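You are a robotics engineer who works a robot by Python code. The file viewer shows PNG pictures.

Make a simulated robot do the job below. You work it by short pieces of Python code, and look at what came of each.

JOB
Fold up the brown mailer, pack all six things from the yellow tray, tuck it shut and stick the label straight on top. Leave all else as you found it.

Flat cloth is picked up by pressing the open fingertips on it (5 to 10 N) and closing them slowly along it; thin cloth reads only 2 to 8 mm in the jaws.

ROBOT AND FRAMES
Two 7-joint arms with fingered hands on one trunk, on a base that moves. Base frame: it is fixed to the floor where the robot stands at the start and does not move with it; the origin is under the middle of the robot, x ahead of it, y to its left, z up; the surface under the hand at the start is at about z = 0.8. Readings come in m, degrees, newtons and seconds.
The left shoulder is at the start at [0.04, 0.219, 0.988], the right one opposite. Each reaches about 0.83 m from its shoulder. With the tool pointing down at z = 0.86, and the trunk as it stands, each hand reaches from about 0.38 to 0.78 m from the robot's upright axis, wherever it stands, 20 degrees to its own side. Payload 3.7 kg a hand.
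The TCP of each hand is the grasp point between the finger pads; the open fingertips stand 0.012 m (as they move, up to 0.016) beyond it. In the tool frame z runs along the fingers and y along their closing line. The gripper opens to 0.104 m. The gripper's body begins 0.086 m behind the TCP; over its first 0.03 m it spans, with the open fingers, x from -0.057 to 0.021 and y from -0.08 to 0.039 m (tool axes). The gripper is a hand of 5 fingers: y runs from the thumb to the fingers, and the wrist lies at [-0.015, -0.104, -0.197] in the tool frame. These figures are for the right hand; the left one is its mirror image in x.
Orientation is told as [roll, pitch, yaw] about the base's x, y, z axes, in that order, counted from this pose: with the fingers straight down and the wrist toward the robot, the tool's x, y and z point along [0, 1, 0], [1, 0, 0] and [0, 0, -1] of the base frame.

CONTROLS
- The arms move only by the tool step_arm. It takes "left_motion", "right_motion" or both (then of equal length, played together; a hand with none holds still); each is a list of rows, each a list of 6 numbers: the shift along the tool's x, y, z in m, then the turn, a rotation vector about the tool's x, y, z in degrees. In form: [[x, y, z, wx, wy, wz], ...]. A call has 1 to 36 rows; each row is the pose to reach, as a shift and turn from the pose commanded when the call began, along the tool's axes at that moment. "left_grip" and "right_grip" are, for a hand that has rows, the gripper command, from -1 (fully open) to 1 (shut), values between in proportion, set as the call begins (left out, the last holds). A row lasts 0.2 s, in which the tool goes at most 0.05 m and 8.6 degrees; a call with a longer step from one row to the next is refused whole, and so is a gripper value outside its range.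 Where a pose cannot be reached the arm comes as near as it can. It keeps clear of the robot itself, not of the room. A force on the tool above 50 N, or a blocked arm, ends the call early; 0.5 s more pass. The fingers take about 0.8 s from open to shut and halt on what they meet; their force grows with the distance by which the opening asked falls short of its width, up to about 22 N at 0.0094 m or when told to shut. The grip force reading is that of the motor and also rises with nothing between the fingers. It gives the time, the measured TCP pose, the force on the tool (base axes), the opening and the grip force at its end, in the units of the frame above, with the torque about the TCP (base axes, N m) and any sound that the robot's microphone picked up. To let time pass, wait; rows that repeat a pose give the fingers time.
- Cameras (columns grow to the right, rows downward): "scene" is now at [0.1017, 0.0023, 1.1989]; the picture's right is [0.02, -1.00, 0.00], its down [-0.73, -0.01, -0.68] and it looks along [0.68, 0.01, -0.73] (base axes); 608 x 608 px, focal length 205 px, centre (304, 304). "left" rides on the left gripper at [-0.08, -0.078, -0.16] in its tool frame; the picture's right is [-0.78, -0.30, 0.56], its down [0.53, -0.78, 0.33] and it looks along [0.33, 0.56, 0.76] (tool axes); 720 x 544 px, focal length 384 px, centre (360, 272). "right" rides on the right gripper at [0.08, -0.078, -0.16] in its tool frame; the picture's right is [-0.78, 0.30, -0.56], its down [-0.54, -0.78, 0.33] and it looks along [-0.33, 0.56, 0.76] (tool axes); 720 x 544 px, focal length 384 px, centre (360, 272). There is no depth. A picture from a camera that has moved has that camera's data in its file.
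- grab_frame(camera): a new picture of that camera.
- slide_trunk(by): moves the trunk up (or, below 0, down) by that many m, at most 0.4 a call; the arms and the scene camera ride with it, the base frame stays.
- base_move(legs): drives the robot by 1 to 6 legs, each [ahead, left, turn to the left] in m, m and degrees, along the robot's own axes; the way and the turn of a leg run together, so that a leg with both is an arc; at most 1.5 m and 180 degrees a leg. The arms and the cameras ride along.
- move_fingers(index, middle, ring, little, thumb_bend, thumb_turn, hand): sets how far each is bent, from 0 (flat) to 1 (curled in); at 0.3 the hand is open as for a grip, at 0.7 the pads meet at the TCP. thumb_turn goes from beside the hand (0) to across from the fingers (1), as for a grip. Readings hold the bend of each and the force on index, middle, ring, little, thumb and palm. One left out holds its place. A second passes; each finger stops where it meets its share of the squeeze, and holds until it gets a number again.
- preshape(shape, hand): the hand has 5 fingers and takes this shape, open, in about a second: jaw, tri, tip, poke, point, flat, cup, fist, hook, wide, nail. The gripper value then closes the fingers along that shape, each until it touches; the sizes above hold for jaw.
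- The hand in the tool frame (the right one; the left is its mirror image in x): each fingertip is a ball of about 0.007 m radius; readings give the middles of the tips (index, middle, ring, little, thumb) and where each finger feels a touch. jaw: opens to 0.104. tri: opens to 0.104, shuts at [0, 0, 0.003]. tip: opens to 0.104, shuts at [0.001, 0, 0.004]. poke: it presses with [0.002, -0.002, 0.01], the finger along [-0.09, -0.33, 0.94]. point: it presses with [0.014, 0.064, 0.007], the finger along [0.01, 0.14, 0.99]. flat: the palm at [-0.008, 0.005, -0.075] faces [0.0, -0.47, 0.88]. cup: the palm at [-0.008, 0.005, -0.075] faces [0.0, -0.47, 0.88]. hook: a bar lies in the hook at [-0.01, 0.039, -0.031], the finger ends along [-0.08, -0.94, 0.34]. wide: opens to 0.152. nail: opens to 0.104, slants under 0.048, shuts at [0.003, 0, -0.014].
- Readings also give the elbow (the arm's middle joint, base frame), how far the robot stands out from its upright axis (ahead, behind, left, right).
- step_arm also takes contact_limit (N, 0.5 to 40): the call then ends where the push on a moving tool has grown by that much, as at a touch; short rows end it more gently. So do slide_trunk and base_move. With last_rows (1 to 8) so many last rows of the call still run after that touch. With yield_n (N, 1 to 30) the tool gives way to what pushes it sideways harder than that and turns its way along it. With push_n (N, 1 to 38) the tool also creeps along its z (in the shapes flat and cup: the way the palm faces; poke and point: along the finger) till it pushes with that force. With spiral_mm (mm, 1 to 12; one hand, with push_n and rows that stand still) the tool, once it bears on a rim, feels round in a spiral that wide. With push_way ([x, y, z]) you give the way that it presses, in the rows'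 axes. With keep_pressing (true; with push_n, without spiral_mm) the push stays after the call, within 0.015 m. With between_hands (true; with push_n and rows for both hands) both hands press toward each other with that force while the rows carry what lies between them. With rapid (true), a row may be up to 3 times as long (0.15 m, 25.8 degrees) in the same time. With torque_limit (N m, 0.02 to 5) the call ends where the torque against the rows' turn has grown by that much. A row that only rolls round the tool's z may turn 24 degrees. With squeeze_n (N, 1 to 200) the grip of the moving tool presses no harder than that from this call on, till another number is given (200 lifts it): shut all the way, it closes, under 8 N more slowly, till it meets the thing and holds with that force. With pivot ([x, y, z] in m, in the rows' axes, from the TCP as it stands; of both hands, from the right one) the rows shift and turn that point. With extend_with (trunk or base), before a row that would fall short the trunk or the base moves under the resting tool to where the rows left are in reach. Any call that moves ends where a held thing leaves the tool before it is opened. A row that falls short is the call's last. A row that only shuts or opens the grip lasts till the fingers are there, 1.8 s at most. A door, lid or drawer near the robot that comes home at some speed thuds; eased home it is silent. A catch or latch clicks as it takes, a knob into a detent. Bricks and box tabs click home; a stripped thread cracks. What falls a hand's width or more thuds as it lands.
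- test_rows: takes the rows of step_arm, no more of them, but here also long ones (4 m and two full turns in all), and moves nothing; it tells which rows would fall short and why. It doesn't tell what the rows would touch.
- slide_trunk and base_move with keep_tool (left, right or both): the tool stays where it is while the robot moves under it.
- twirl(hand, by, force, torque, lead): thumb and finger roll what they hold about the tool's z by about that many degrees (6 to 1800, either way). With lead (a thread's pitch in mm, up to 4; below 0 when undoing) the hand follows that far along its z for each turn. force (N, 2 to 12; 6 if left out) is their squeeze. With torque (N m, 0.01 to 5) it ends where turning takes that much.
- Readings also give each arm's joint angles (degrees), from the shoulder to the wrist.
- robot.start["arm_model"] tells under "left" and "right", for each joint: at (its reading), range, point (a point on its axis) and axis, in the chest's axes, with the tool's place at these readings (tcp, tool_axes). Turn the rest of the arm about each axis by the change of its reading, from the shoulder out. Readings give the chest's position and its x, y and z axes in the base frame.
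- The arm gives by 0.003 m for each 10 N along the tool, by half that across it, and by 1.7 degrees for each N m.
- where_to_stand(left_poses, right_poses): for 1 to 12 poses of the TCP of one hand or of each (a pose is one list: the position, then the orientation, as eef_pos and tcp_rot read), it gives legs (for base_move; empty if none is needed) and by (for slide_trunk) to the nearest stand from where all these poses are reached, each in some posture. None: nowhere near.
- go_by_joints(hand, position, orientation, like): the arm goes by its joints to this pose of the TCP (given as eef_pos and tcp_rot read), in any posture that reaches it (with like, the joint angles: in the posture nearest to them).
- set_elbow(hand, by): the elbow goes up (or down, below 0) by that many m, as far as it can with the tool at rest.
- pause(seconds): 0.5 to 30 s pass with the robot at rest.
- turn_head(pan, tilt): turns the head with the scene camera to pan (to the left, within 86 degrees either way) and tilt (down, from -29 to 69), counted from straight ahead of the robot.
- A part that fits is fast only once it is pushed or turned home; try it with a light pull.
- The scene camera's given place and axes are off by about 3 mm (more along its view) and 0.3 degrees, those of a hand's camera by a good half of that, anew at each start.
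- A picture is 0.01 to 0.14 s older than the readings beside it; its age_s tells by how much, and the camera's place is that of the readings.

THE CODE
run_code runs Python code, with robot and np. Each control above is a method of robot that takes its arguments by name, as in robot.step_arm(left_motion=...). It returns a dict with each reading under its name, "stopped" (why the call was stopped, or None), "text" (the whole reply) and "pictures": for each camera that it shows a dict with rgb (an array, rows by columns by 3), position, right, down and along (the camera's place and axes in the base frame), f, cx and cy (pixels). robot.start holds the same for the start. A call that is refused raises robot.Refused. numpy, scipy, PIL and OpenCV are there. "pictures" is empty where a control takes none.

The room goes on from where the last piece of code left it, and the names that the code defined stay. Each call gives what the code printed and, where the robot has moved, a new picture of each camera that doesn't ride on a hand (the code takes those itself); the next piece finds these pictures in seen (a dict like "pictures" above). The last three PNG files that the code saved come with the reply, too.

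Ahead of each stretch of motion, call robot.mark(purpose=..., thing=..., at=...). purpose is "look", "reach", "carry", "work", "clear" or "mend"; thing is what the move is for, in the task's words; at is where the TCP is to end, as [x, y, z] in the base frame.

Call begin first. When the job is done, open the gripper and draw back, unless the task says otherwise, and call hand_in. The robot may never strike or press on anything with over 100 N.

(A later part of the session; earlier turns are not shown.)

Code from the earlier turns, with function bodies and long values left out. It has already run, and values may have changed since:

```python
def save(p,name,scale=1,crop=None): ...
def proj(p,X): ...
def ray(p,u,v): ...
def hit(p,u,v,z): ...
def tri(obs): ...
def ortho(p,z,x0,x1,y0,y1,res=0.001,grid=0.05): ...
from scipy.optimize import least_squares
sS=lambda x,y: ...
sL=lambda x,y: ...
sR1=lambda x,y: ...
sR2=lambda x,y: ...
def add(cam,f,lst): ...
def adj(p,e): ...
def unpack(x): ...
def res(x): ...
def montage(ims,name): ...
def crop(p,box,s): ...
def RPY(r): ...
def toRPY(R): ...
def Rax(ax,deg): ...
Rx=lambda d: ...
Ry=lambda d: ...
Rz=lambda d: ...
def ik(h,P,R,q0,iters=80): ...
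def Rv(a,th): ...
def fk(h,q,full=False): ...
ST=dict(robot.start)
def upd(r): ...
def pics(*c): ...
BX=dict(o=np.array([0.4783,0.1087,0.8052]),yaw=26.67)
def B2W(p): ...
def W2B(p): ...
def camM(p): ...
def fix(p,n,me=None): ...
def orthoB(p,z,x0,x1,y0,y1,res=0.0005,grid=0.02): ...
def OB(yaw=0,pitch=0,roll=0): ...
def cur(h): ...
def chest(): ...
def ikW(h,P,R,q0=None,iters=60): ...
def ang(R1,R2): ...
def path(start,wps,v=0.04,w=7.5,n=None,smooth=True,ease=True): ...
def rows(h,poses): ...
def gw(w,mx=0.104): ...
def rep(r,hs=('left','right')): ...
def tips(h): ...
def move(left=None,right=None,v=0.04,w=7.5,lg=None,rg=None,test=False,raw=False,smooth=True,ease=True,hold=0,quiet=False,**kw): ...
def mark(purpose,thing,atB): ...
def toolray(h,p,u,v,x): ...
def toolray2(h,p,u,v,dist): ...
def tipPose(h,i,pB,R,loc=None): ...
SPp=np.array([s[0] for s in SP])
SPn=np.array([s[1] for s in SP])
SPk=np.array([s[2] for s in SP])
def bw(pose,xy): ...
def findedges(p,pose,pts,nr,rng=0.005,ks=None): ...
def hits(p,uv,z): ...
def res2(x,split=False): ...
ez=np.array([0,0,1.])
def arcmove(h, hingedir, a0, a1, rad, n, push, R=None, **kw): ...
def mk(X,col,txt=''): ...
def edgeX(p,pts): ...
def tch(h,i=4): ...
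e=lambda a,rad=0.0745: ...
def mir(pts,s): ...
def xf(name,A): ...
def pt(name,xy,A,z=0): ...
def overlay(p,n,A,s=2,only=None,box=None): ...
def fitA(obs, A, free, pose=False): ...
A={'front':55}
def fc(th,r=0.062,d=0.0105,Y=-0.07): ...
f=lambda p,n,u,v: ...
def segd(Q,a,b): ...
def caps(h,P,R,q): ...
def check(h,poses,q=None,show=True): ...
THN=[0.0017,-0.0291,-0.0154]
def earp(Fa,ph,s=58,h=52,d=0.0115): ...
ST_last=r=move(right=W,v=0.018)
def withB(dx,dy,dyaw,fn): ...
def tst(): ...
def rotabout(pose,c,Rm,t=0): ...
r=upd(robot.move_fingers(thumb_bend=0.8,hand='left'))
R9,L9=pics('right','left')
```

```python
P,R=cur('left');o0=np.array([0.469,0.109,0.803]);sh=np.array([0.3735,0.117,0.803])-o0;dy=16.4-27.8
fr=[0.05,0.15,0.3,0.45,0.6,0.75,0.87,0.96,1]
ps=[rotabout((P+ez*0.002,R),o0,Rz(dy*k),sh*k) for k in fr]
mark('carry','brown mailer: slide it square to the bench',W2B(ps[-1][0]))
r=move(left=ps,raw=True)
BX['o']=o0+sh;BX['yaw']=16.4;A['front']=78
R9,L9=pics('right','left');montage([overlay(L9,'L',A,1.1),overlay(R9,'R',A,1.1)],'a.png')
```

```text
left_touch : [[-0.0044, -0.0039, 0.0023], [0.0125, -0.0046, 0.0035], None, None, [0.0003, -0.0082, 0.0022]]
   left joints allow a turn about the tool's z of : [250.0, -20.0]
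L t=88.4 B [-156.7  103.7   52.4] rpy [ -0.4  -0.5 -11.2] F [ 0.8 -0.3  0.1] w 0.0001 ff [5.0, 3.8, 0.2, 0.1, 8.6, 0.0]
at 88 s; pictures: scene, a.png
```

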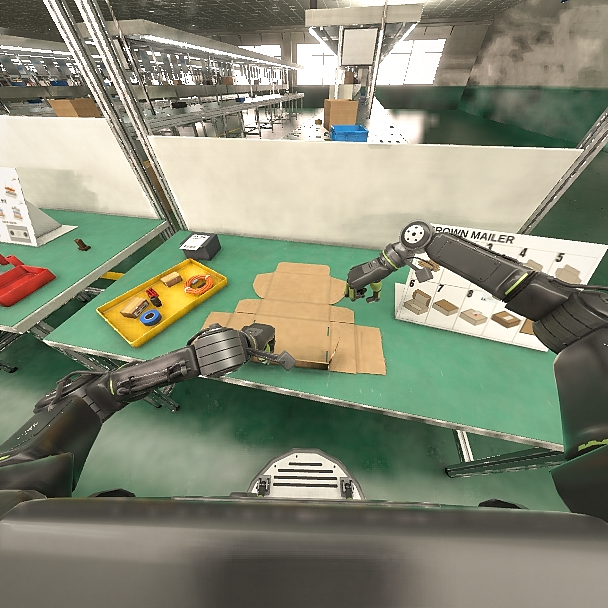

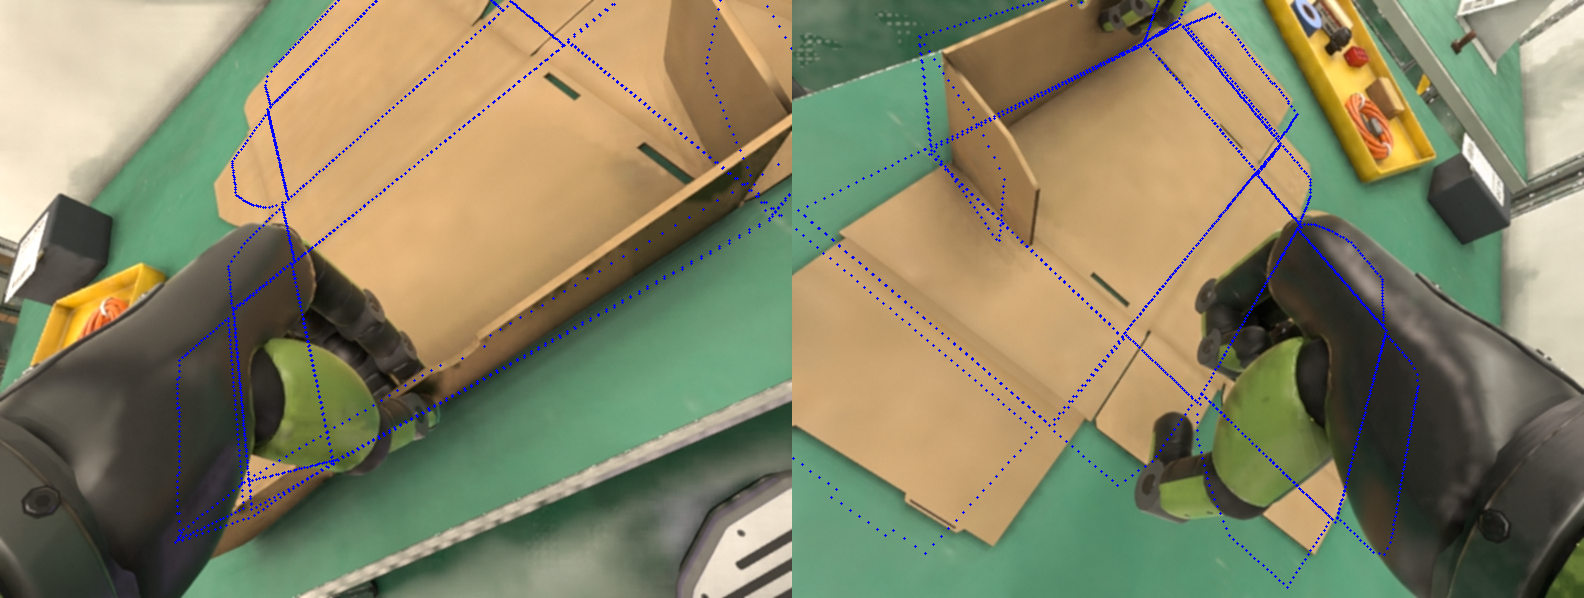

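```python
k=1/1.1
obs=[(R9,'R','front',(-159.5,-125),(945-792)*k,53*k),(R9,'R','feR',(-142,-205),(1036-792)*k,190*k),(R9,'R','feR',(-90,-205),(1032-792)*k,243*k),(R9,'R','outR',(-85.5,-204),(839-792)*k,233*k),(R9,'R','inR',(78.5,-283.5),(992-792)*k,545*k),(R9,'R','base',(61.5,-122.15),(1128-792)*k,304*k),(R9,'R','base',(27.3,-122.15),(1092-792)*k,274*k),(R9,'R','base',(27.3,122.15),(1221-792)*k,126*k),
(L9,'L','base',(61.5,-122.15),547*k,75*k),(L9,'L','base',(27.3,-122.15),577*k,98*k),(L9,'L','base',(-27.3,-122.15),641*k,145*k),(L9,'L','dustL',(294,183),214*k,182*k)]
fitA(obs,A,['front','feR'],pose=True)
def autopose(vs,use=None,rng=0.005):
    sel=np.ones(len(SPk),bool) if use is None else np.array([use(k,p) for k,p in zip(SPk,SPp)])
    pts,nr,ks=SPp[sel],SPn[sel],SPk[sel]
    for it in range(2):
        pose=np.r_[BX['o'],np.radians(BX['yaw'])];rowsA=[];b=[]
        for p,n in vs:
            c=fix(p,n);e=findedges(c,pose,pts,nr,rng,ks)
            if not len(e):continue
            xy=W2B(hits(c,e[:,1:],BX['o'][2]))[:,:2];i=e[:,0].astype(int)
            rowsA+=list(np.c_[nr[i],pts[i,0]*nr[i,1]-pts[i,1]*nr[i,0]]);b+=list(((xy-pts[i])*nr[i]).sum(1))
        M=np.array(rowsA);b=np.array(b)
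        s=least_squares(lambda x:np.r_[(M@x-b)/0.0007,x/[0.01,0.01,0.05]],np.zeros(3),loss='soft_l1').x
        BX['o']=B2W([s[0],s[1],0]);BX['yaw']+=np.degrees(s[2])
    print('pose',BX,len(b),'res mm',round(float(np.median(abs(M@s-b))*1000),2))
autopose([(R9,'R')],lambda k,p:k>3)
montage([overlay(L9,'L',A,1.1),overlay(R9,'R',A,1.1)],'a.png');rep({})
tst()
```

```text
fit {'front': np.float64(76.6), 'feR': np.float64(71.5), 'feL': np.float64(-4.1)} {'o': array([0.3741118 , 0.12898181, 0.803     ]), 'yaw': np.float64(20.379138705198642)} res [-0.1 -0.1  1.7 -2.  -1.6  2.8  0.9 -1.8  0.5  0.8 -0.1  1.  -0.4 -0.3
 -0.5 -1.5 -0.2 -0.7  1.2  0.  -0.6 -0.1  1.3  0.7]
pose {'o': array([0.37442329, 0.12829082, 0.803     ]), 'yaw': np.float64(20.503189296394947)} 52 res mm 0.4
L t=88.4 B [-89.6  33.   52.4] rpy [-0.4 -0.5 -4.1] F [ 0.8 -0.2  0.1] w 0.0001 ff [5.0, 3.8, 0.2, 0.1, 8.6, 0.0]
R t=88.4 B [  81.  -195.6  100.5] rpy [ 0.1  0.2 99.4] F [ 0.5 -0.7  0. ] w 0.0343 ff [0.1, 0.0, 0.0, 0.1, 0.0, 0.0]
right {'easel': (np.float64(0.053), 'fore'), 'table': (np.float64(0.058), 'palm')} [ 79.  10. -85.  50. 109. -72. -68.]
right {'easel': (np.float64(0.113), 'wrist'), 'table': (np.float64(0.058), 'palm')} [ 79.  19. -88.  86. 100. -62. -41.]
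right {'easel': (np.float64(0.081), 'fore'), 'table': (np.float64(0.074), 'fore')} [  41.   48.  -59.   94.  157.  -45. -100.]
 edge [0.05, 0.209, 0.276, 0.43, 0.055, 0.071, 0.086] tray [0.129, 0.053, 0.095, 0.042]
at 88 s; pictures: a.png
```

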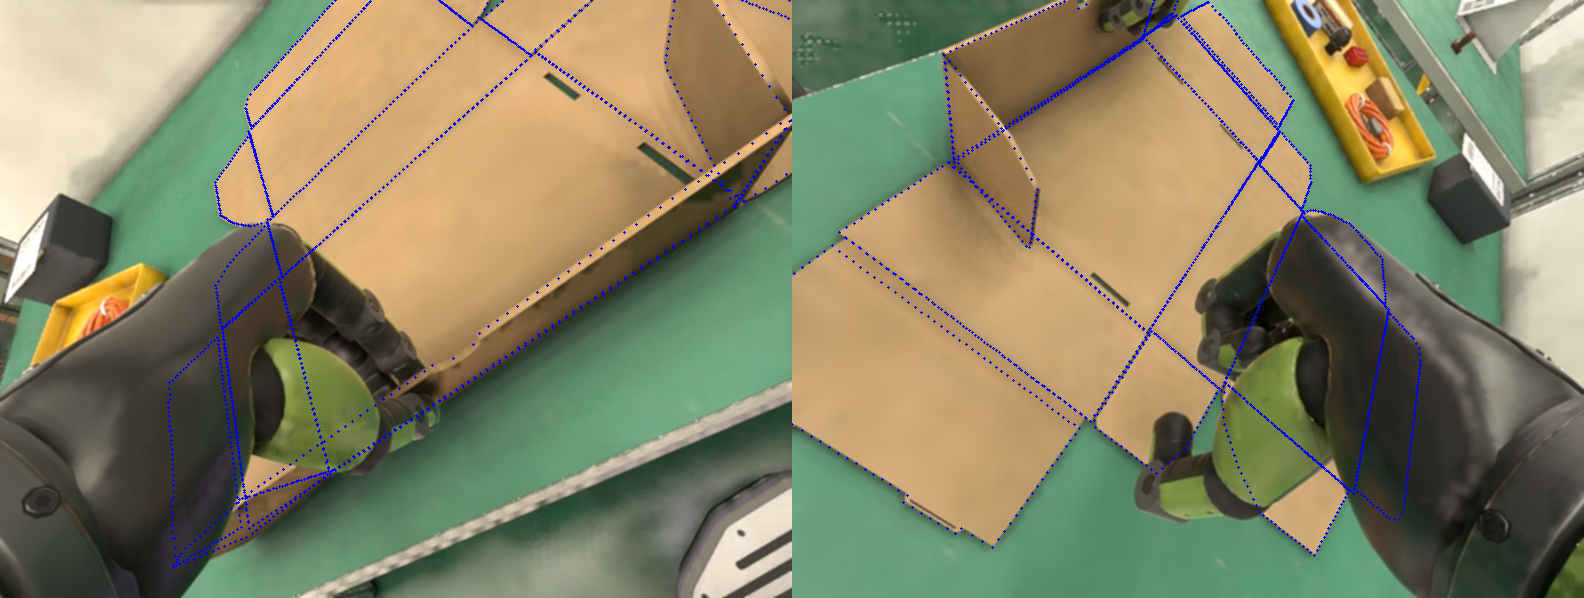

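```python
ex=Rz(BX['yaw'])[:,0];ey=Rz(BX['yaw'])[:,1]
P,R=cur('left')
LW=[(P-ex*0.004+ez*0.012,R),(B2W([-0.088,0.04,0.092]),OB(-8)),(B2W([-0.04,0.055,0.092]),OB(-20,-1)),(B2W([-0.004,0.064,0.05]),OB(-28,-2)),(B2W([0.0,0.065,0.02]),OB(-30,-2))]
Rs=OB(108,5)
RW=[tipPose('right',4,[0.118,-0.219,0.04],Rs,THN),tipPose('right',4,[0.118,-0.219,0.013],Rs,THN)]
move(LW,RW,v=0.025,test=True)
mark('reach','brown mailer: hold the base, right back ear',W2B(RW[-1][0]))
r=move(LW,RW,v=0.025,lg=gw(0.045),squeeze_n=200)
print(np.round(tips('left')*1000,1),np.round(tips('right')[4]*1000,1))
P,R=cur('left');dz=tips('left')[:,2].min()-0.007
r=move(left=[(P-ez*dz*k,R) for k in(0.6,0.9,1,1,1)],raw=True,push_n=16,keep_pressing=True)
R9,L9=pics('right','left');autopose([(R9,'R'),(L9,'L')],lambda k,p:k>3);montage([overlay(L9,'L',A,1.1),overlay(R9,'R',A,1.1)],'a.png')
```

```text
9 rows: every row is in reach
left fingertips at the last pose, as now bent (base frame): [[0.351, 0.183, 0.82], [0.353, 0.199, 0.819], [0.355, 0.215, 0.821], [0.36, 0.229, 0.834], [0.338, 0.189, 0.817]]
right fingertips at the last pose, as now bent (base frame): [[0.54, -0.017, 0.856], [0.551, -0.007, 0.845], [0.565, 0.001, 0.853], [0.574, 0.007, 0.86], [0.561, -0.035, 0.815]]
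   left joints allow a turn about the tool's z of : [190.0, -70.0]
   right joints allow a turn about the tool's z of : [240.0, -40.0]
L t=91.3 B [-1.2 63.4 20.1] rpy [  0.3  -1.7 -30.1] F [0.5 0.9 0.8] w 0.0447 ff [0.0, 0.0, 0.1, 0.0, 0.1, 0.1]
R t=91.3 B [ 109.4 -192.4   -5.4] rpy [1.00e-01 4.90e+00 1.08e+02] F [ 0.2  1.1 -0.2] w 0.0343 ff [0.0, 0.1, 0.0, 0.1, 0.1, 0.1]
[[ 21.9  44.1  17.9]
 [ 30.7  57.8  17.2]
 [ 38.4  71.9  21.4]
 [ 48.6  84.9  33.6]
 [-27.7  78.6  16.1]] [ 117.4 -218.5   11.5]
   left_mean force : [-1.75, 0.35, 18.44]
   left_still pressing with : 16
   left_touch : [None, None, None, None, [-0.0039, -0.0355, 0.012]]
   right_mean force : [0.23, -0.07, -0.04]
   left joints allow a turn about the tool's z of : [190.0, -70.0]
L t=92.8 B [-0.7 61.7 12.7] rpy [  0.2  -1.2 -30.3] F [-1.2  1.8 16.4] w 0.0449 ff [0.0, 0.1, 0.1, 0.1, 16.9, 0.1]
pose {'o': array([0.37305417, 0.13494278, 0.803     ]), 'yaw': np.float64(19.585487972978285)} 47 res mm 0.37
at 93 s; pictures: scene, a.png
```

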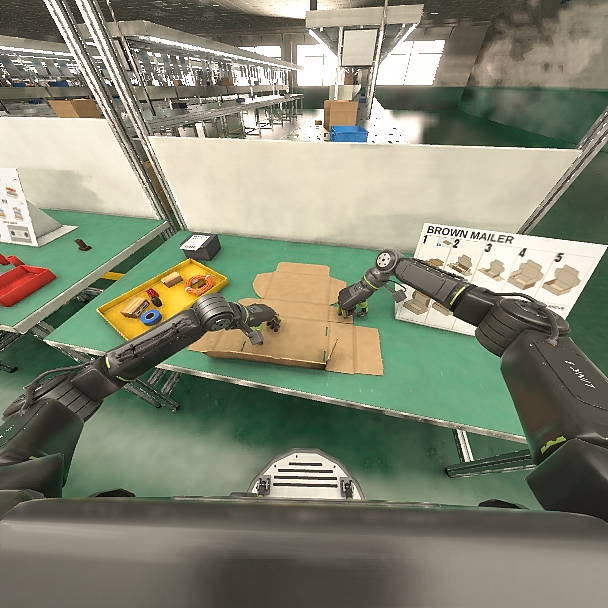

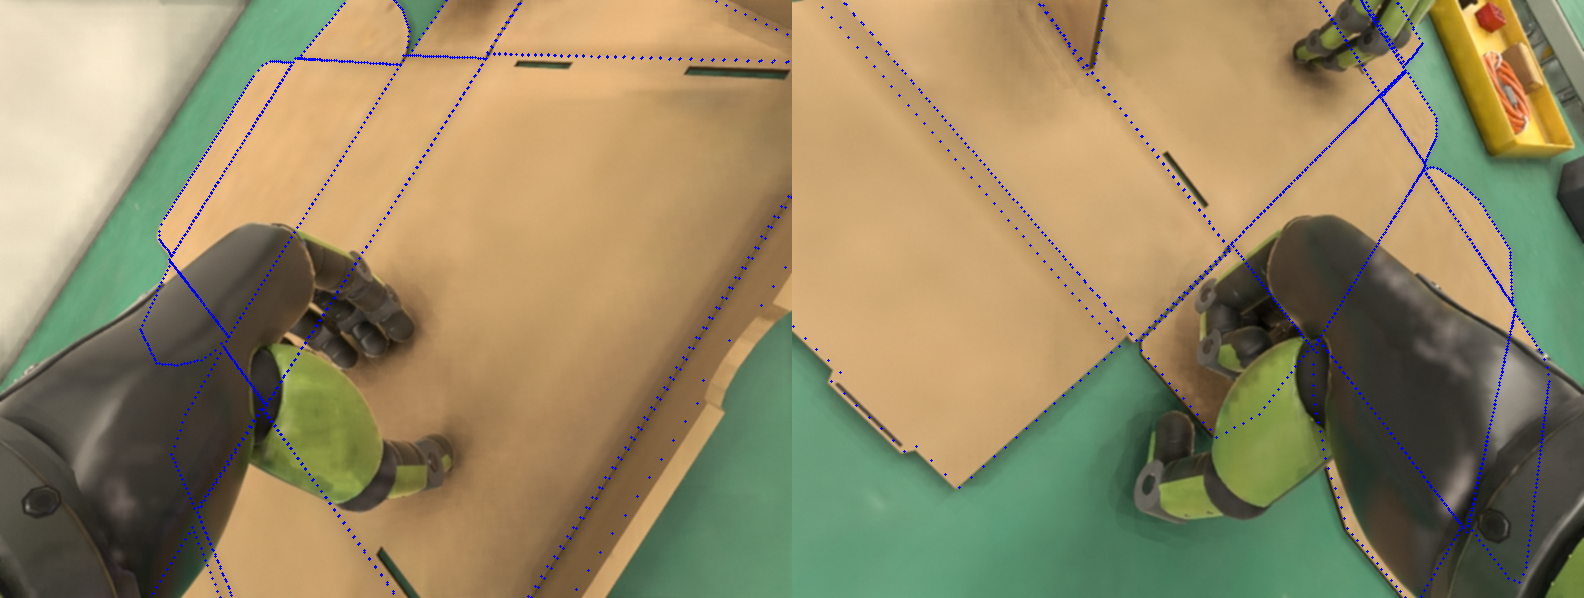

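```python
ex=Rz(BX['yaw'])[:,0];ey=Rz(BX['yaw'])[:,1]
fitA([(L9,'L','front',(-159.5,-11),772/1.1,303/1.1),(L9,'L','front',(-159.5,11),707/1.1,398/1.1)],A,['front'])
def scoop(h,edge,dirv,Rs,loc,cam,usefn):
    # edge: point on the edge (blank frame); dirv: inward direction (blank frame)
    global ST_last
    edge=np.array(edge,float);dirv=np.array(dirv,float)
    r=move(**{h:[tipPose(h,4,edge-dirv*0.0115+[0,0,0.002],Rs,loc)]},v=0.0017,ease=False,contact_limit=2.5,quiet=True)
    p,=pics(h);autopose([(p,cam)],usefn)
    t=tips(h)[4];d=(edge-t)@dirv;print('gap',round(d*1000,1),np.round(t*1000,1))
    P,R=cur(h);dw=Rz(BX['yaw'])@dirv;L=d-0.0012;n=5
    ST_last=r=move(**{h:[(P+dw*L*(k+1)/n-ez*0.0007,R) for k in range(n)]},raw=True,contact_limit=8)
    p,=pics(h);autopose([(p,cam)],usefn);t=tips(h)[4]
    print('gap',round((edge-t)@dirv*1000,1),np.round(t*1000,1),tch(h));return p
mark('work','right back ear: get under its edge',[0.11,-0.18,-0.012])
p=scoop('right',[0.118,-0.2048,0],[0,1,0],OB(108,5),THN,'R',lambda k,p:k>3)
save(p,'a.png',3,(200,230,520,520))
```

```text
fit {'front': np.float64(75.8), 'feR': np.float64(71.5), 'feL': np.float64(-4.1)} {'o': array([0.37305417, 0.13494278, 0.803     ]), 'yaw': np.float64(19.585487972978285)} res [-3.6  4.8 -2.7  7.9]
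STOPPED: stopped in row 8 (right hand): the force on the tool changed by as much as was asked; the commanded pose now lies on the row's line, as far along as the tool got
   left_still pressing with : 16
   left_touch : [None, None, None, None, [-0.004, -0.0354, 0.0116]]
   right joints allow a turn about the tool's z of : [240.0, -40.0]
   stopped in row 8 (right hand) : the force on the tool changed by as much as was asked; the commanded pose now lies on the row's line, as far along as the tool got
R t=94.9 B [ 110.6 -189.   -11.8] rpy [1.000e-01 4.900e+00 1.083e+02] F [-0.2 -0.5  0.1] w 0.0343 ff [0.0, 0.0, 0.0, 0.0, 0.0, 0.1]
pose {'o': array([0.37179318, 0.13277138, 0.803     ]), 'yaw': np.float64(19.70485102935487)} 37 res mm 0.29
gap 8.8 [ 120.2 -213.6    5.1]
   left_still pressing with : 16
   left_touch : [None, None, None, None, [-0.0038, -0.0335, 0.0119]]
   right_touch : [None, None, None, None, [-0.0032, -0.0234, -0.0067]]
   right joints allow a turn about the tool's z of : [230.0, -40.0]
R t=96.2 B [ 111.7 -183.2  -11.3] rpy [1.000e-01 5.000e+00 1.082e+02] F [-1.1 -1.   3. ] w 0.0346 ff [0.0, 0.0, 0.0, 0.0, 2.5, 0.0]
pose {'o': array([0.37225479, 0.13354976, 0.803     ]), 'yaw': np.float64(19.69177769604588)} 39 res mm 0.34
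gap 4.9 [ 119.1 -209.7    5.6] [-3.7  5.2  7.8]
at 96 s; pictures: scene, a.png
```

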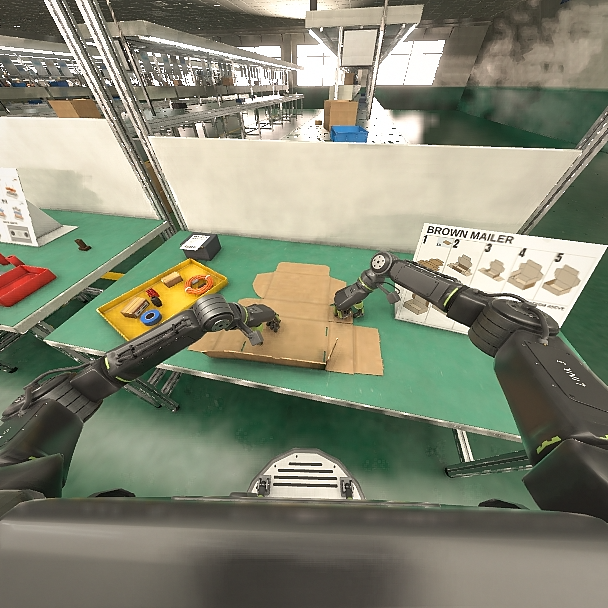

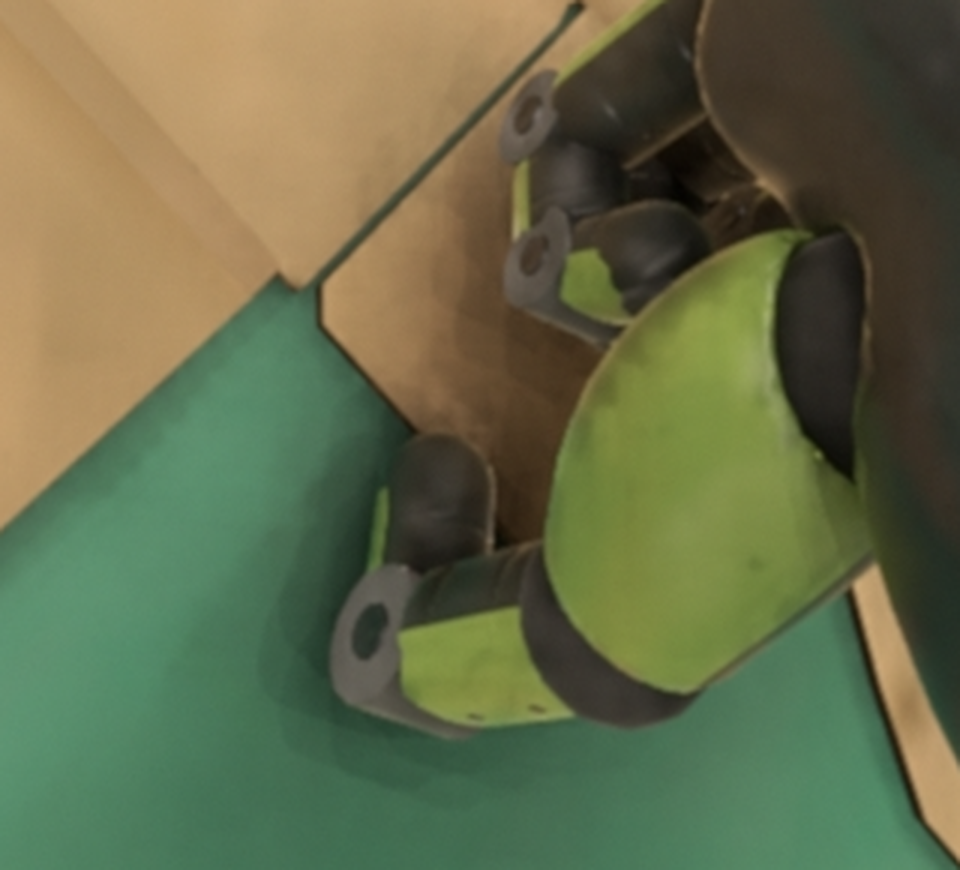

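```python
def liftstart(h,dw,extra=0.0,push=3):
    global ST_last
    P,R=cur(h)
    ps=[(P+dw*(a+extra)+ez*b,R) for a,b in[(0.001,0.0),(0.0015,0.002),(0.0018,0.006),(0.0025,0.012)]]
    ST_last=r=move(**{h:ps},raw=True,push_n=push,push_way=[float(x) for x in R.T@dw],quiet=True)
    print(np.round(tips(h)[4]*1000,1),tch(h),ST[h+'_finger forces'],np.round(np.array(ST[h+'_ft_force'])@Rz(BX['yaw']),1))
    return ST[h+'_finger forces'][4]>0.4
def arcs(h,dw,rad,segs):
    global ST_last
    for a0,a1,n,push in segs:
        ST_last=r=arcmove(h,dw,a0,a1,rad,n,push,quiet=True)
        print(a1,np.round(tips(h)[4]*1000,1),tch(h),ST[h+'_finger forces'],np.round(np.array(ST[h+'_ft_force'])@Rz(BX['yaw']),1))
        if ST[h+'_finger forces'][4]<0.25 and a1<100: return False
    return True
mark('work','right back ear: fold in',[0.11,-0.045,0.048])
if liftstart('right',ey,0.0015):
    arcs('right',ey,0.0795,[(7,45,5,2.5),(45,85,5,2),(85,132,6,1.5)])
R9,L9=pics('right','left');A['beR']=132;montage([overlay(L9,'L',A,1.1),overlay(R9,'R',A,1.1)],'a.png')
```

```text
[ 119.3 -208.5   13.9] [-2.8  5.1  7.5] [0.0, 0.0, 0.0, 0.0, 3.2, 0.0] [-0.  -3.1  0.2]
45 [ 118.8 -187.6   63.2] [-4.5  6.1  7.9] [0.0, 0.1, 0.1, 0.0, 2.9, 0.0] [ 0.4 -2.7  0.8]
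85 [ 121.8 -134.8   87.5] [-2.6  5.2  8.2] [0.0, 0.0, 0.1, 0.1, 0.6, 0.0] [-0.3  0.   0.5]
132 [119.5 -75.9  63. ] [-2.6  6.4  8.6] [0.1, 0.0, 0.0, 0.1, 0.5, 0.0] [-0.5 -0.9  1.4]
at 102 s; pictures: scene, a.png
```

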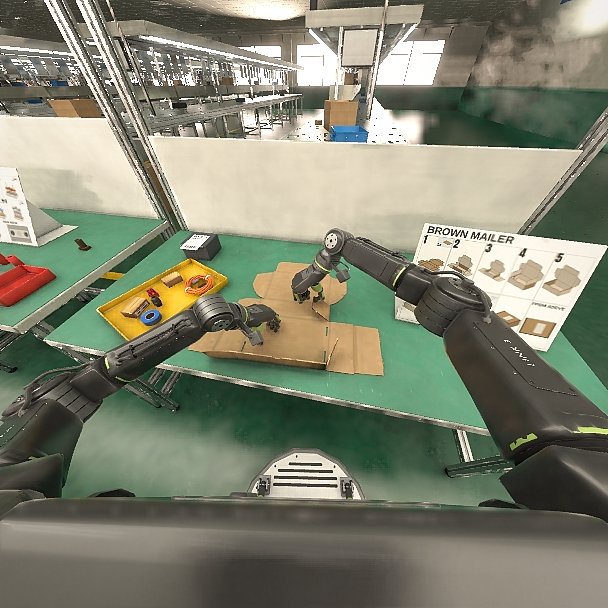

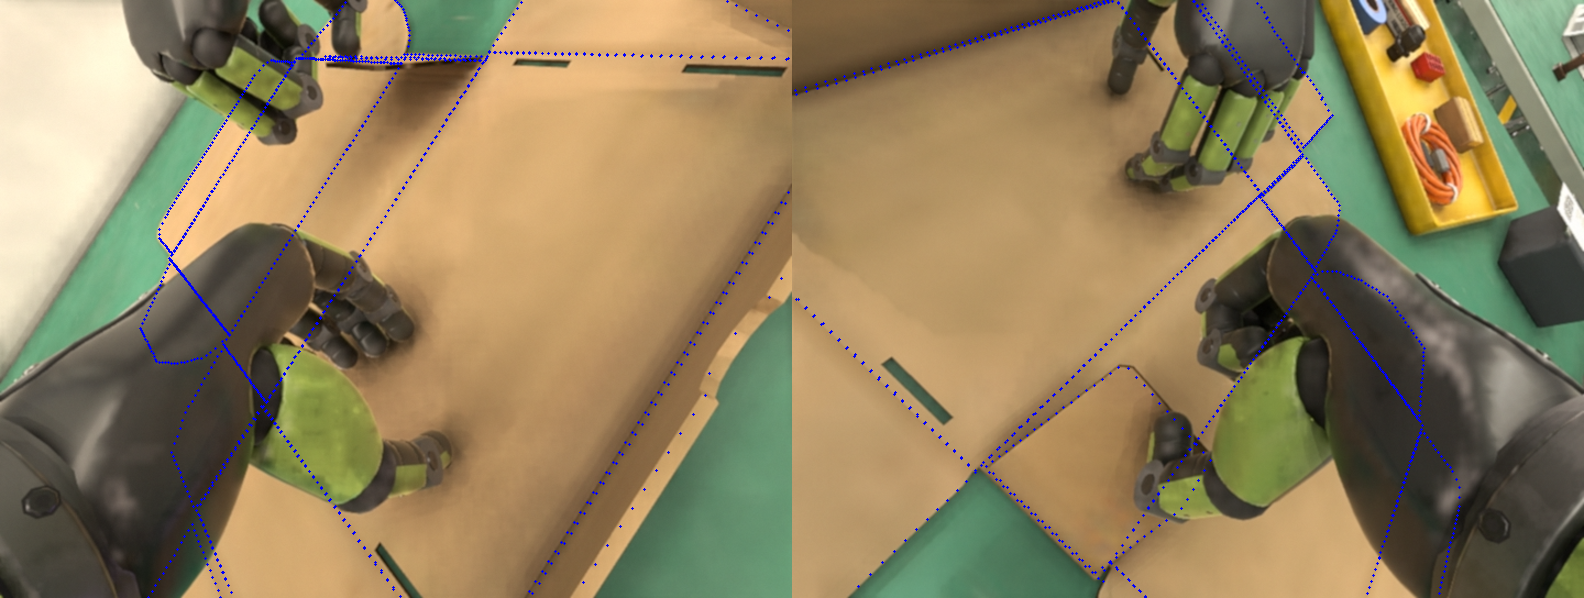

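```python
Rs=OB(108,5)
RW=[tipPose('right',4,p,Rs,THN) for p in([0.119,-0.108,0.084],[0.117,-0.155,0.086],[0.085,-0.225,0.088],[0.015,-0.29,0.05],[0.0,-0.296,0.013])]
check('right',RW)
mark('reach','right side wall edge',W2B(RW[-1][0]))
r=move(right=RW,v=0.032)
p,=pics('right');usef=lambda k,p:k in(4,5,6,7,8) or k>=16
autopose([(p,'R')],usef)
mark('work','right side wall: get under its edge',[-0.008,-0.26,-0.012])
p=scoop('right',[0.0,-0.2833,0],[0,1,0],OB(108,5),THN,'R',usef)
A['beR']=70;L9,=pics('left');montage([overlay(L9,'L',A,1.1),overlay(p,'R',A,1.1)],'a.png');save(p,'b.png',2,(200,230,520,520))
```

```text
right {'easel': (np.float64(0.109), 'fore'), 'table': (np.float64(0.066), 'palm')} [ 65.  55. -80.  98. 104. -66. -67.]
   left_still pressing with : 16
   left_touch : [None, None, None, None, [-0.0041, -0.0351, 0.0114]]
   right joints allow a turn about the tool's z of : [190.0, -140.0]
R t=105.3 B [  -4.5 -267.8   -5.2] rpy [1.000e-01 5.000e+00 1.081e+02] F [1.  0.3 0.9] w 0.034 ff [0.0, 0.0, 0.0, 0.1, 0.0, 0.0]
pose {'o': array([0.37439283, 0.13227695, 0.803     ]), 'yaw': np.float64(19.52268679791293)} 10 res mm 0.13
STOPPED: stopped in row 7 (right hand): the force on the tool changed by as much as was asked; the commanded pose now lies on the row's line, as far along as the tool got
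   left_still pressing with : 16
   left_touch : [None, None, None, None, [-0.0036, -0.0345, 0.0122]]
   right_touch : [None, None, None, None, [-0.0017, -0.0226, -0.0077]]
   right joints allow a turn about the tool's z of : [190.0, -140.0]
   stopped in row 7 (right hand) : the force on the tool changed by as much as was asked; the commanded pose now lies on the row's line, as far along as the tool got
R t=107.1 B [  -7.4 -267.7  -12. ] rpy [1.000e-01 4.900e+00 1.079e+02] F [-0.8  0.6  1.3] w 0.034 ff [0.0, 0.1, 0.1, 0.0, 1.2, 0.0]
pose {'o': array([0.37367257, 0.13379941, 0.803     ]), 'yaw': np.float64(19.59854014328339)} 12 res mm 0.08
gap 12.5 [   0.5 -295.8    5.9]
   left_still pressing with : 16
   left_touch : [None, None, None, None, [-0.0037, -0.0341, 0.0108]]
   right_touch : [None, None, None, None, [-0.0005, -0.0244, -0.0062]]
   right joints allow a turn about the tool's z of : [140.0, -140.0]
R t=108.6 B [  -8.  -260.8  -12.1] rpy [  0.    5.1 107.8] F [ 0.1 -3.3  3.2] w 0.0351 ff [0.0, 0.1, 0.0, 0.0, 4.6, 0.1]
pose {'o': array([0.37201652, 0.1343083 , 0.803     ]), 'yaw': np.float64(19.593383376606795)} 13 res mm 0.12
gap 6.8 [   0.3 -290.1    5.1] [-2.6  6.   8.4]
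at 109 s; pictures: scene, a.png, b.png
```

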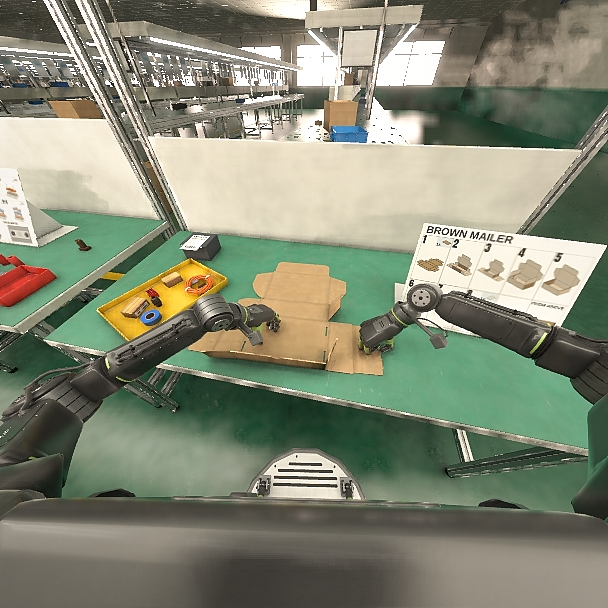

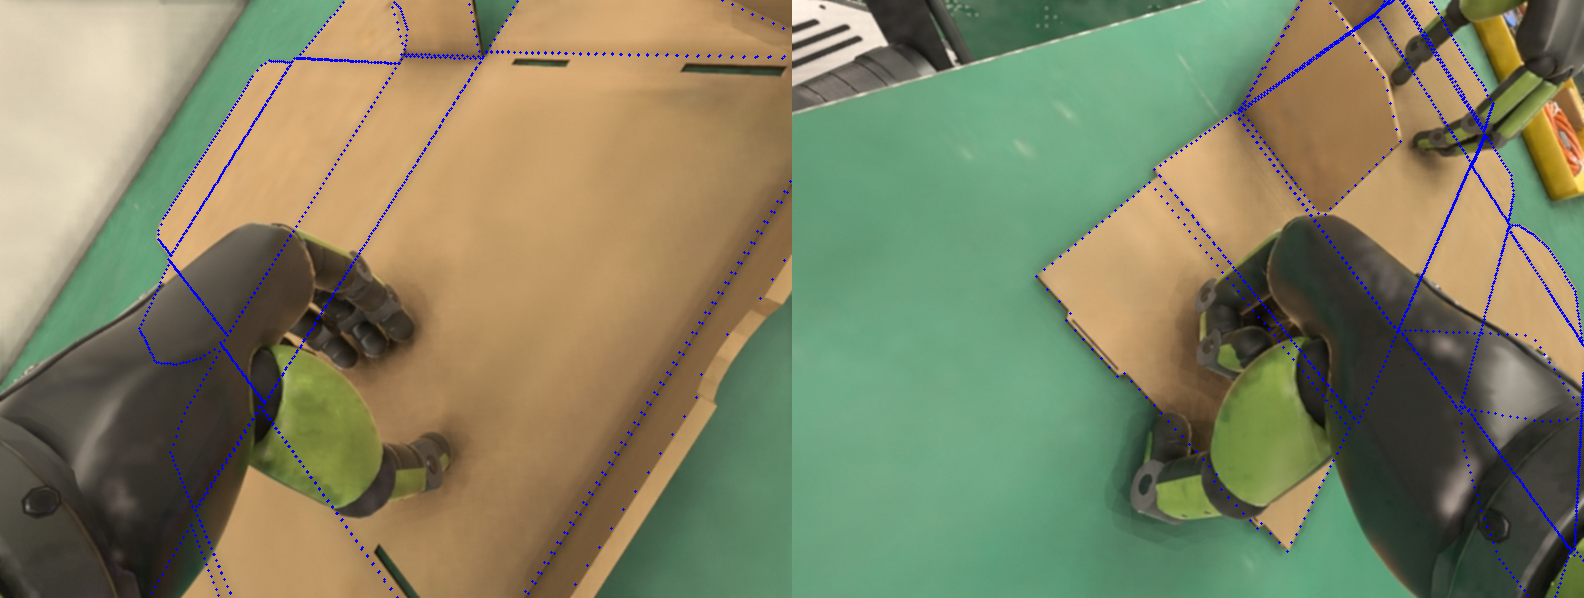

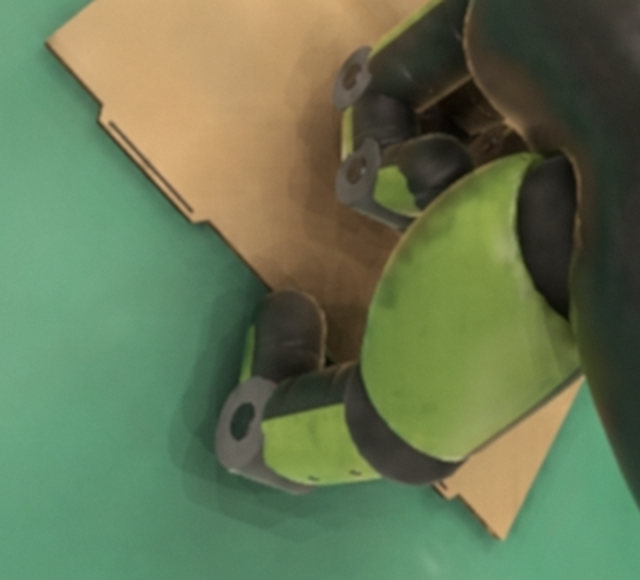

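```python
def sidetip(s,psi,beta,X=0.0,din=0.003,dout=0.0012):
    n='L' if s>0 else 'R';A2={'out'+n:psi,'roll'+n:beta/2,'in'+n:beta/2}
    return pt('in'+n,(X*1000,s*(283.5-din*1000)),A2,-0.0012-dout)
NT=np.array(THN)+[-0.003,0.0055,0.008]
mark('work','right side wall: fold up',[-0.008,-0.03,0.09])
if liftstart('right',ey,0.002,3.5):
    P,R=cur('right');n0=W2B(P+R@NT);print('nail',n0*1000,sidetip(-1,2,4)*1000)
    off=n0-sidetip(-1,2,3.5);off[2]=0;off[1]+=0.001
    W=[tipPose('right',4,sidetip(-1,a,b)+off*f,OB(108,pi),NT) for a,b,pi,f in[(5,22,5,1),(12,42,5,1),(26,60,5,0.7)]]
    ST_last=r=move(right=W,v=0.013,ease=False);print(tch('right'))
R9,L9=pics('right','left');A.update(outR=26,rollR=30,inR=30);montage([overlay(L9,'L',A,1.1),overlay(R9,'R',A,1.1)],'a.png')
```

```text
[   1.8 -288.2   15.3] [-2.7  5.9  7.7] [0.0, 0.1, 0.0, 0.1, 5.0, 0.0] [ 0.8 -5.   0. ]
nail [   2.66544234 -280.61821031    7.52644477] [   0.         -280.18318275    7.97712325]
   left_still pressing with : 16
   left_touch : [None, None, None, None, [-0.0044, -0.0347, 0.0121]]
   right joints allow a turn about the tool's z of : [190.0, -140.0]
R t=113.1 B [  -8.3 -185.2  100.1] rpy [  0.2   5.  108.1] F [-0.3  1.   0.6] w 0.0342 ff [0.0, 0.1, 0.1, 0.0, 0.1, 0.0]
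None
at 113 s; pictures: scene, a.png
```

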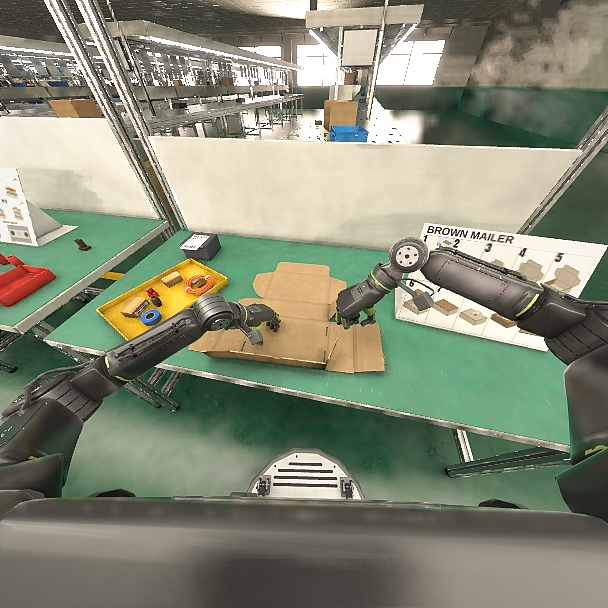

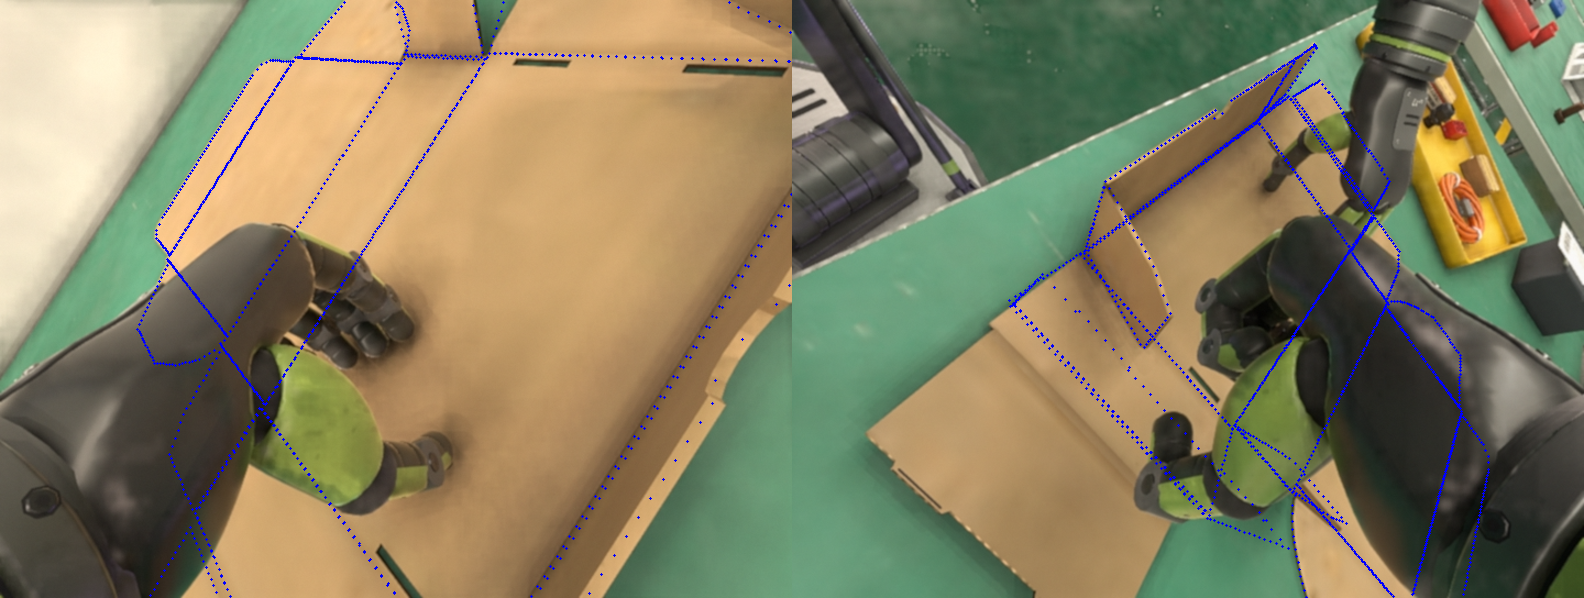

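```python
k=1/1.1
A.update(outR=0,rollR=5,inR=5)
fitA([(R9,'R','outR',(-85.5,-204),(990-792)*k,324*k),(R9,'R','inR',(-78.5,-283.5),(867-792)*k,435*k),(R9,'R','inR',(-29,-283.5),(948-792)*k,513*k)],A,['outR','rollR'])
print(pt('inR',(0,-283.5),A))
overlay(R9,'R',A,3,box=(40,220,440,544)).save('a.png');save(R9,'b.png',3,(40,220,440,544))
```

```text
fit {'front': np.float64(75.8), 'feR': np.float64(71.5), 'feL': np.float64(-4.1), 'beR': 70, 'outR': np.float64(3.0), 'rollR': np.float64(9.0), 'inR': 5} {'o': array([0.37201652, 0.1343083 , 0.803     ]), 'yaw': np.float64(19.593383376606795)} res [-0.8 -2.3 -3.5 -3.5 -2.2 -4.7]
[ 0.         -0.27973573  0.02650903]
at 113 s; pictures: a.png, b.png
```

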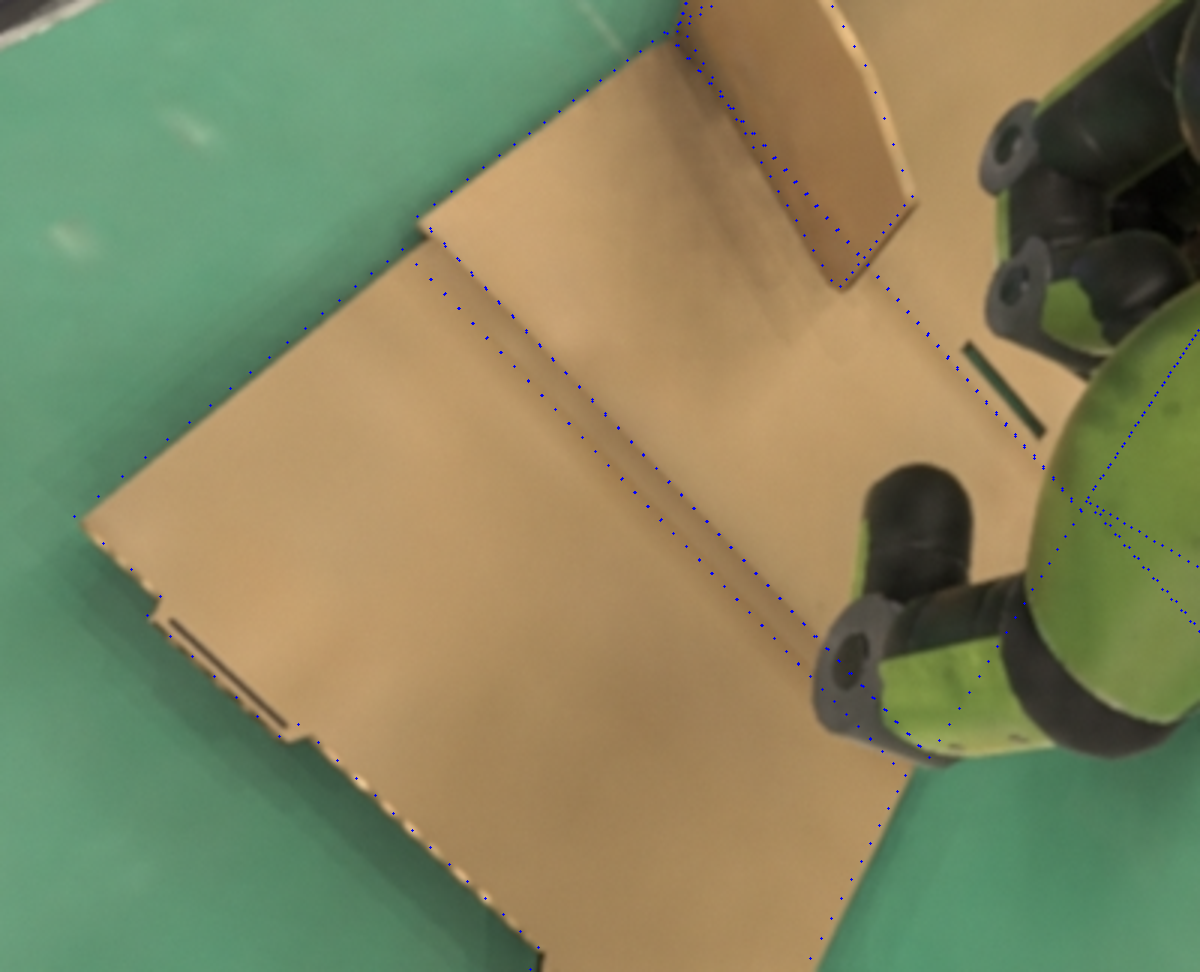

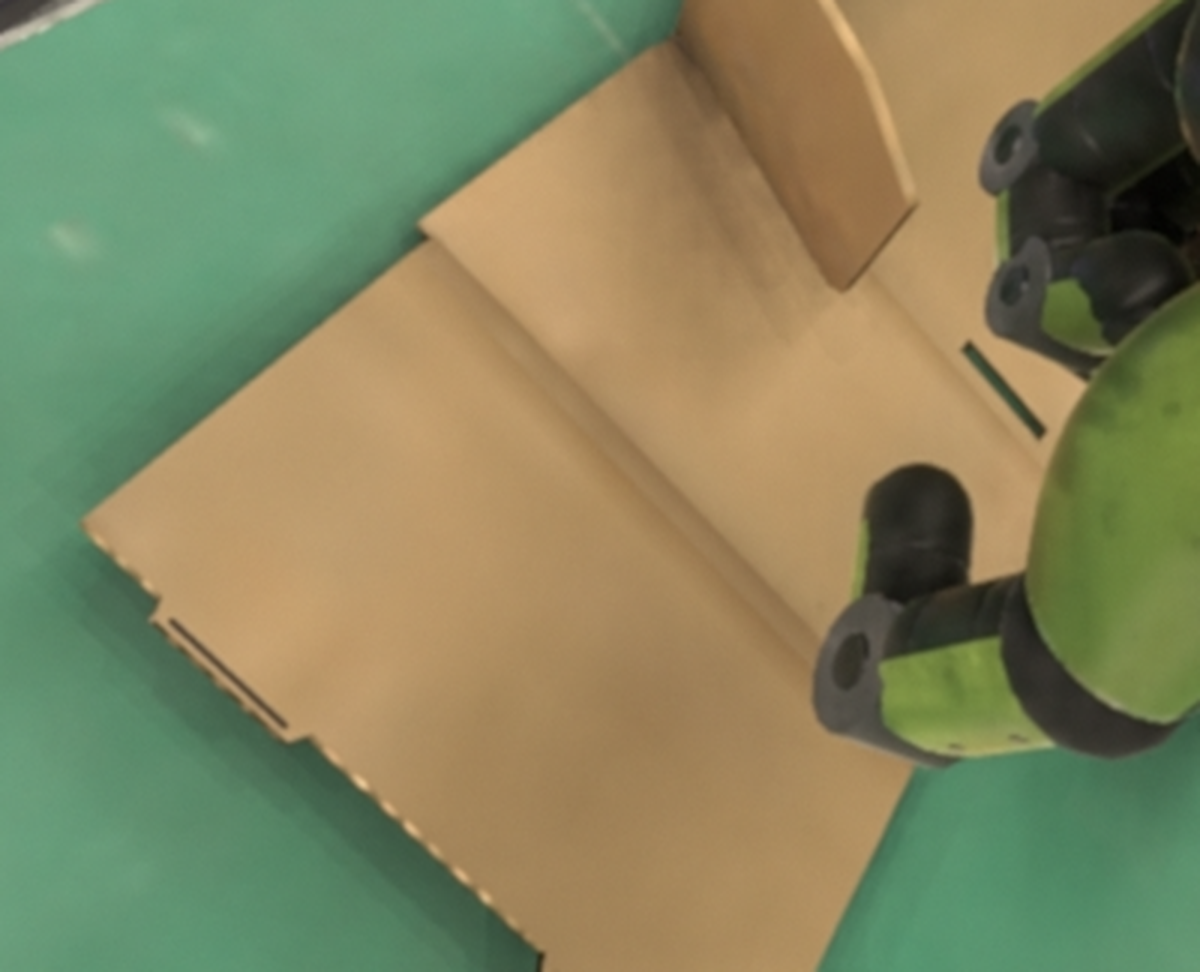

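```python
mark('mend','right side wall: pinch the inner wall',[0,-0.215,0.065])
P,R=cur('left');ct=B2W(tips('left')[4])
p1=rotabout((P,R),ct,Rax(R[:,0],3.0))
if W2B(p1[0]+p1[1]@np.array(ST['left_fingertips'][1]))[2]>tips('left')[1][2]: p1=rotabout((P,R),ct,Rax(R[:,0],-3.0))
r=move(left=[p1]*4,raw=True,push_n=24,keep_pressing=True)
r=upd(robot.preshape(shape='tip',hand='right'))
TT=[0.001,-0.022,0.004]
W=[tipPose('right',4,[0,-0.27,0.085],OB(98,-18),TT),tipPose('right',4,[0,-0.297,0.04],OB(90,-35),TT)]
check('right',W)
r=move(right=W,v=0.03,rg=gw(0.03));print(ST['right_fingertips'],ST['right_bend'])
R9,=pics('right');overlay(R9,'R',A,1.5).save('a.png')
```

```text
left_mean force : [-2.71, 1.71, 22.9]
   left_still pressing with : 24
   left_touch : [[-0.0094, 0.0293, 0.011], [0.008, 0.0273, 0.0123], None, None, [-0.0047, -0.0327, 0.0116]]
   right_mean force : [0.23, 0.08, 0.08]
   left joints allow a turn about the tool's z of : [190.0, -70.0]
L t=114.4 B [ 0.4 54.5 12.4] rpy [  0.3   0.3 -29.5] F [-1.3  3.3 25.5] w 0.0431 ff [10.8, 3.2, 0.0, 0.0, 10.3, 0.1]
right {'easel': (np.float64(0.102), 'fore'), 'table': (np.float64(0.093), 'wrist')} [ 43.  67. -60.  92. 149. -58. -95.]
   left_still pressing with : 24
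   left_touch : [[-0.0089, 0.0316, 0.011], [0.007, 0.0268, 0.0119], None, None, [-0.0032, -0.0313, 0.0117]]
   right joints allow a turn about the tool's z of : [50.0, -120.0]
R t=118.1 B [   3.6 -281.    55. ] rpy [ -0.3 -35.5  90.3] F [ 0.1 -0.6 -0.1] w 0.0292 ff [0.0, 0.0, 0.0, 0.0, 0.1, 0.0]
[[-0.0001, 0.0223, 0.0032], [-0.0087, -0.0047, -0.0467], [-0.0254, -0.0073, -0.0549], [-0.0358, -0.0085, -0.062], [0.0, -0.0223, 0.0032]] [0.58, 0.93, 0.95, 0.96, 0.59, 1.0]
at 118 s; pictures: scene, a.png
```

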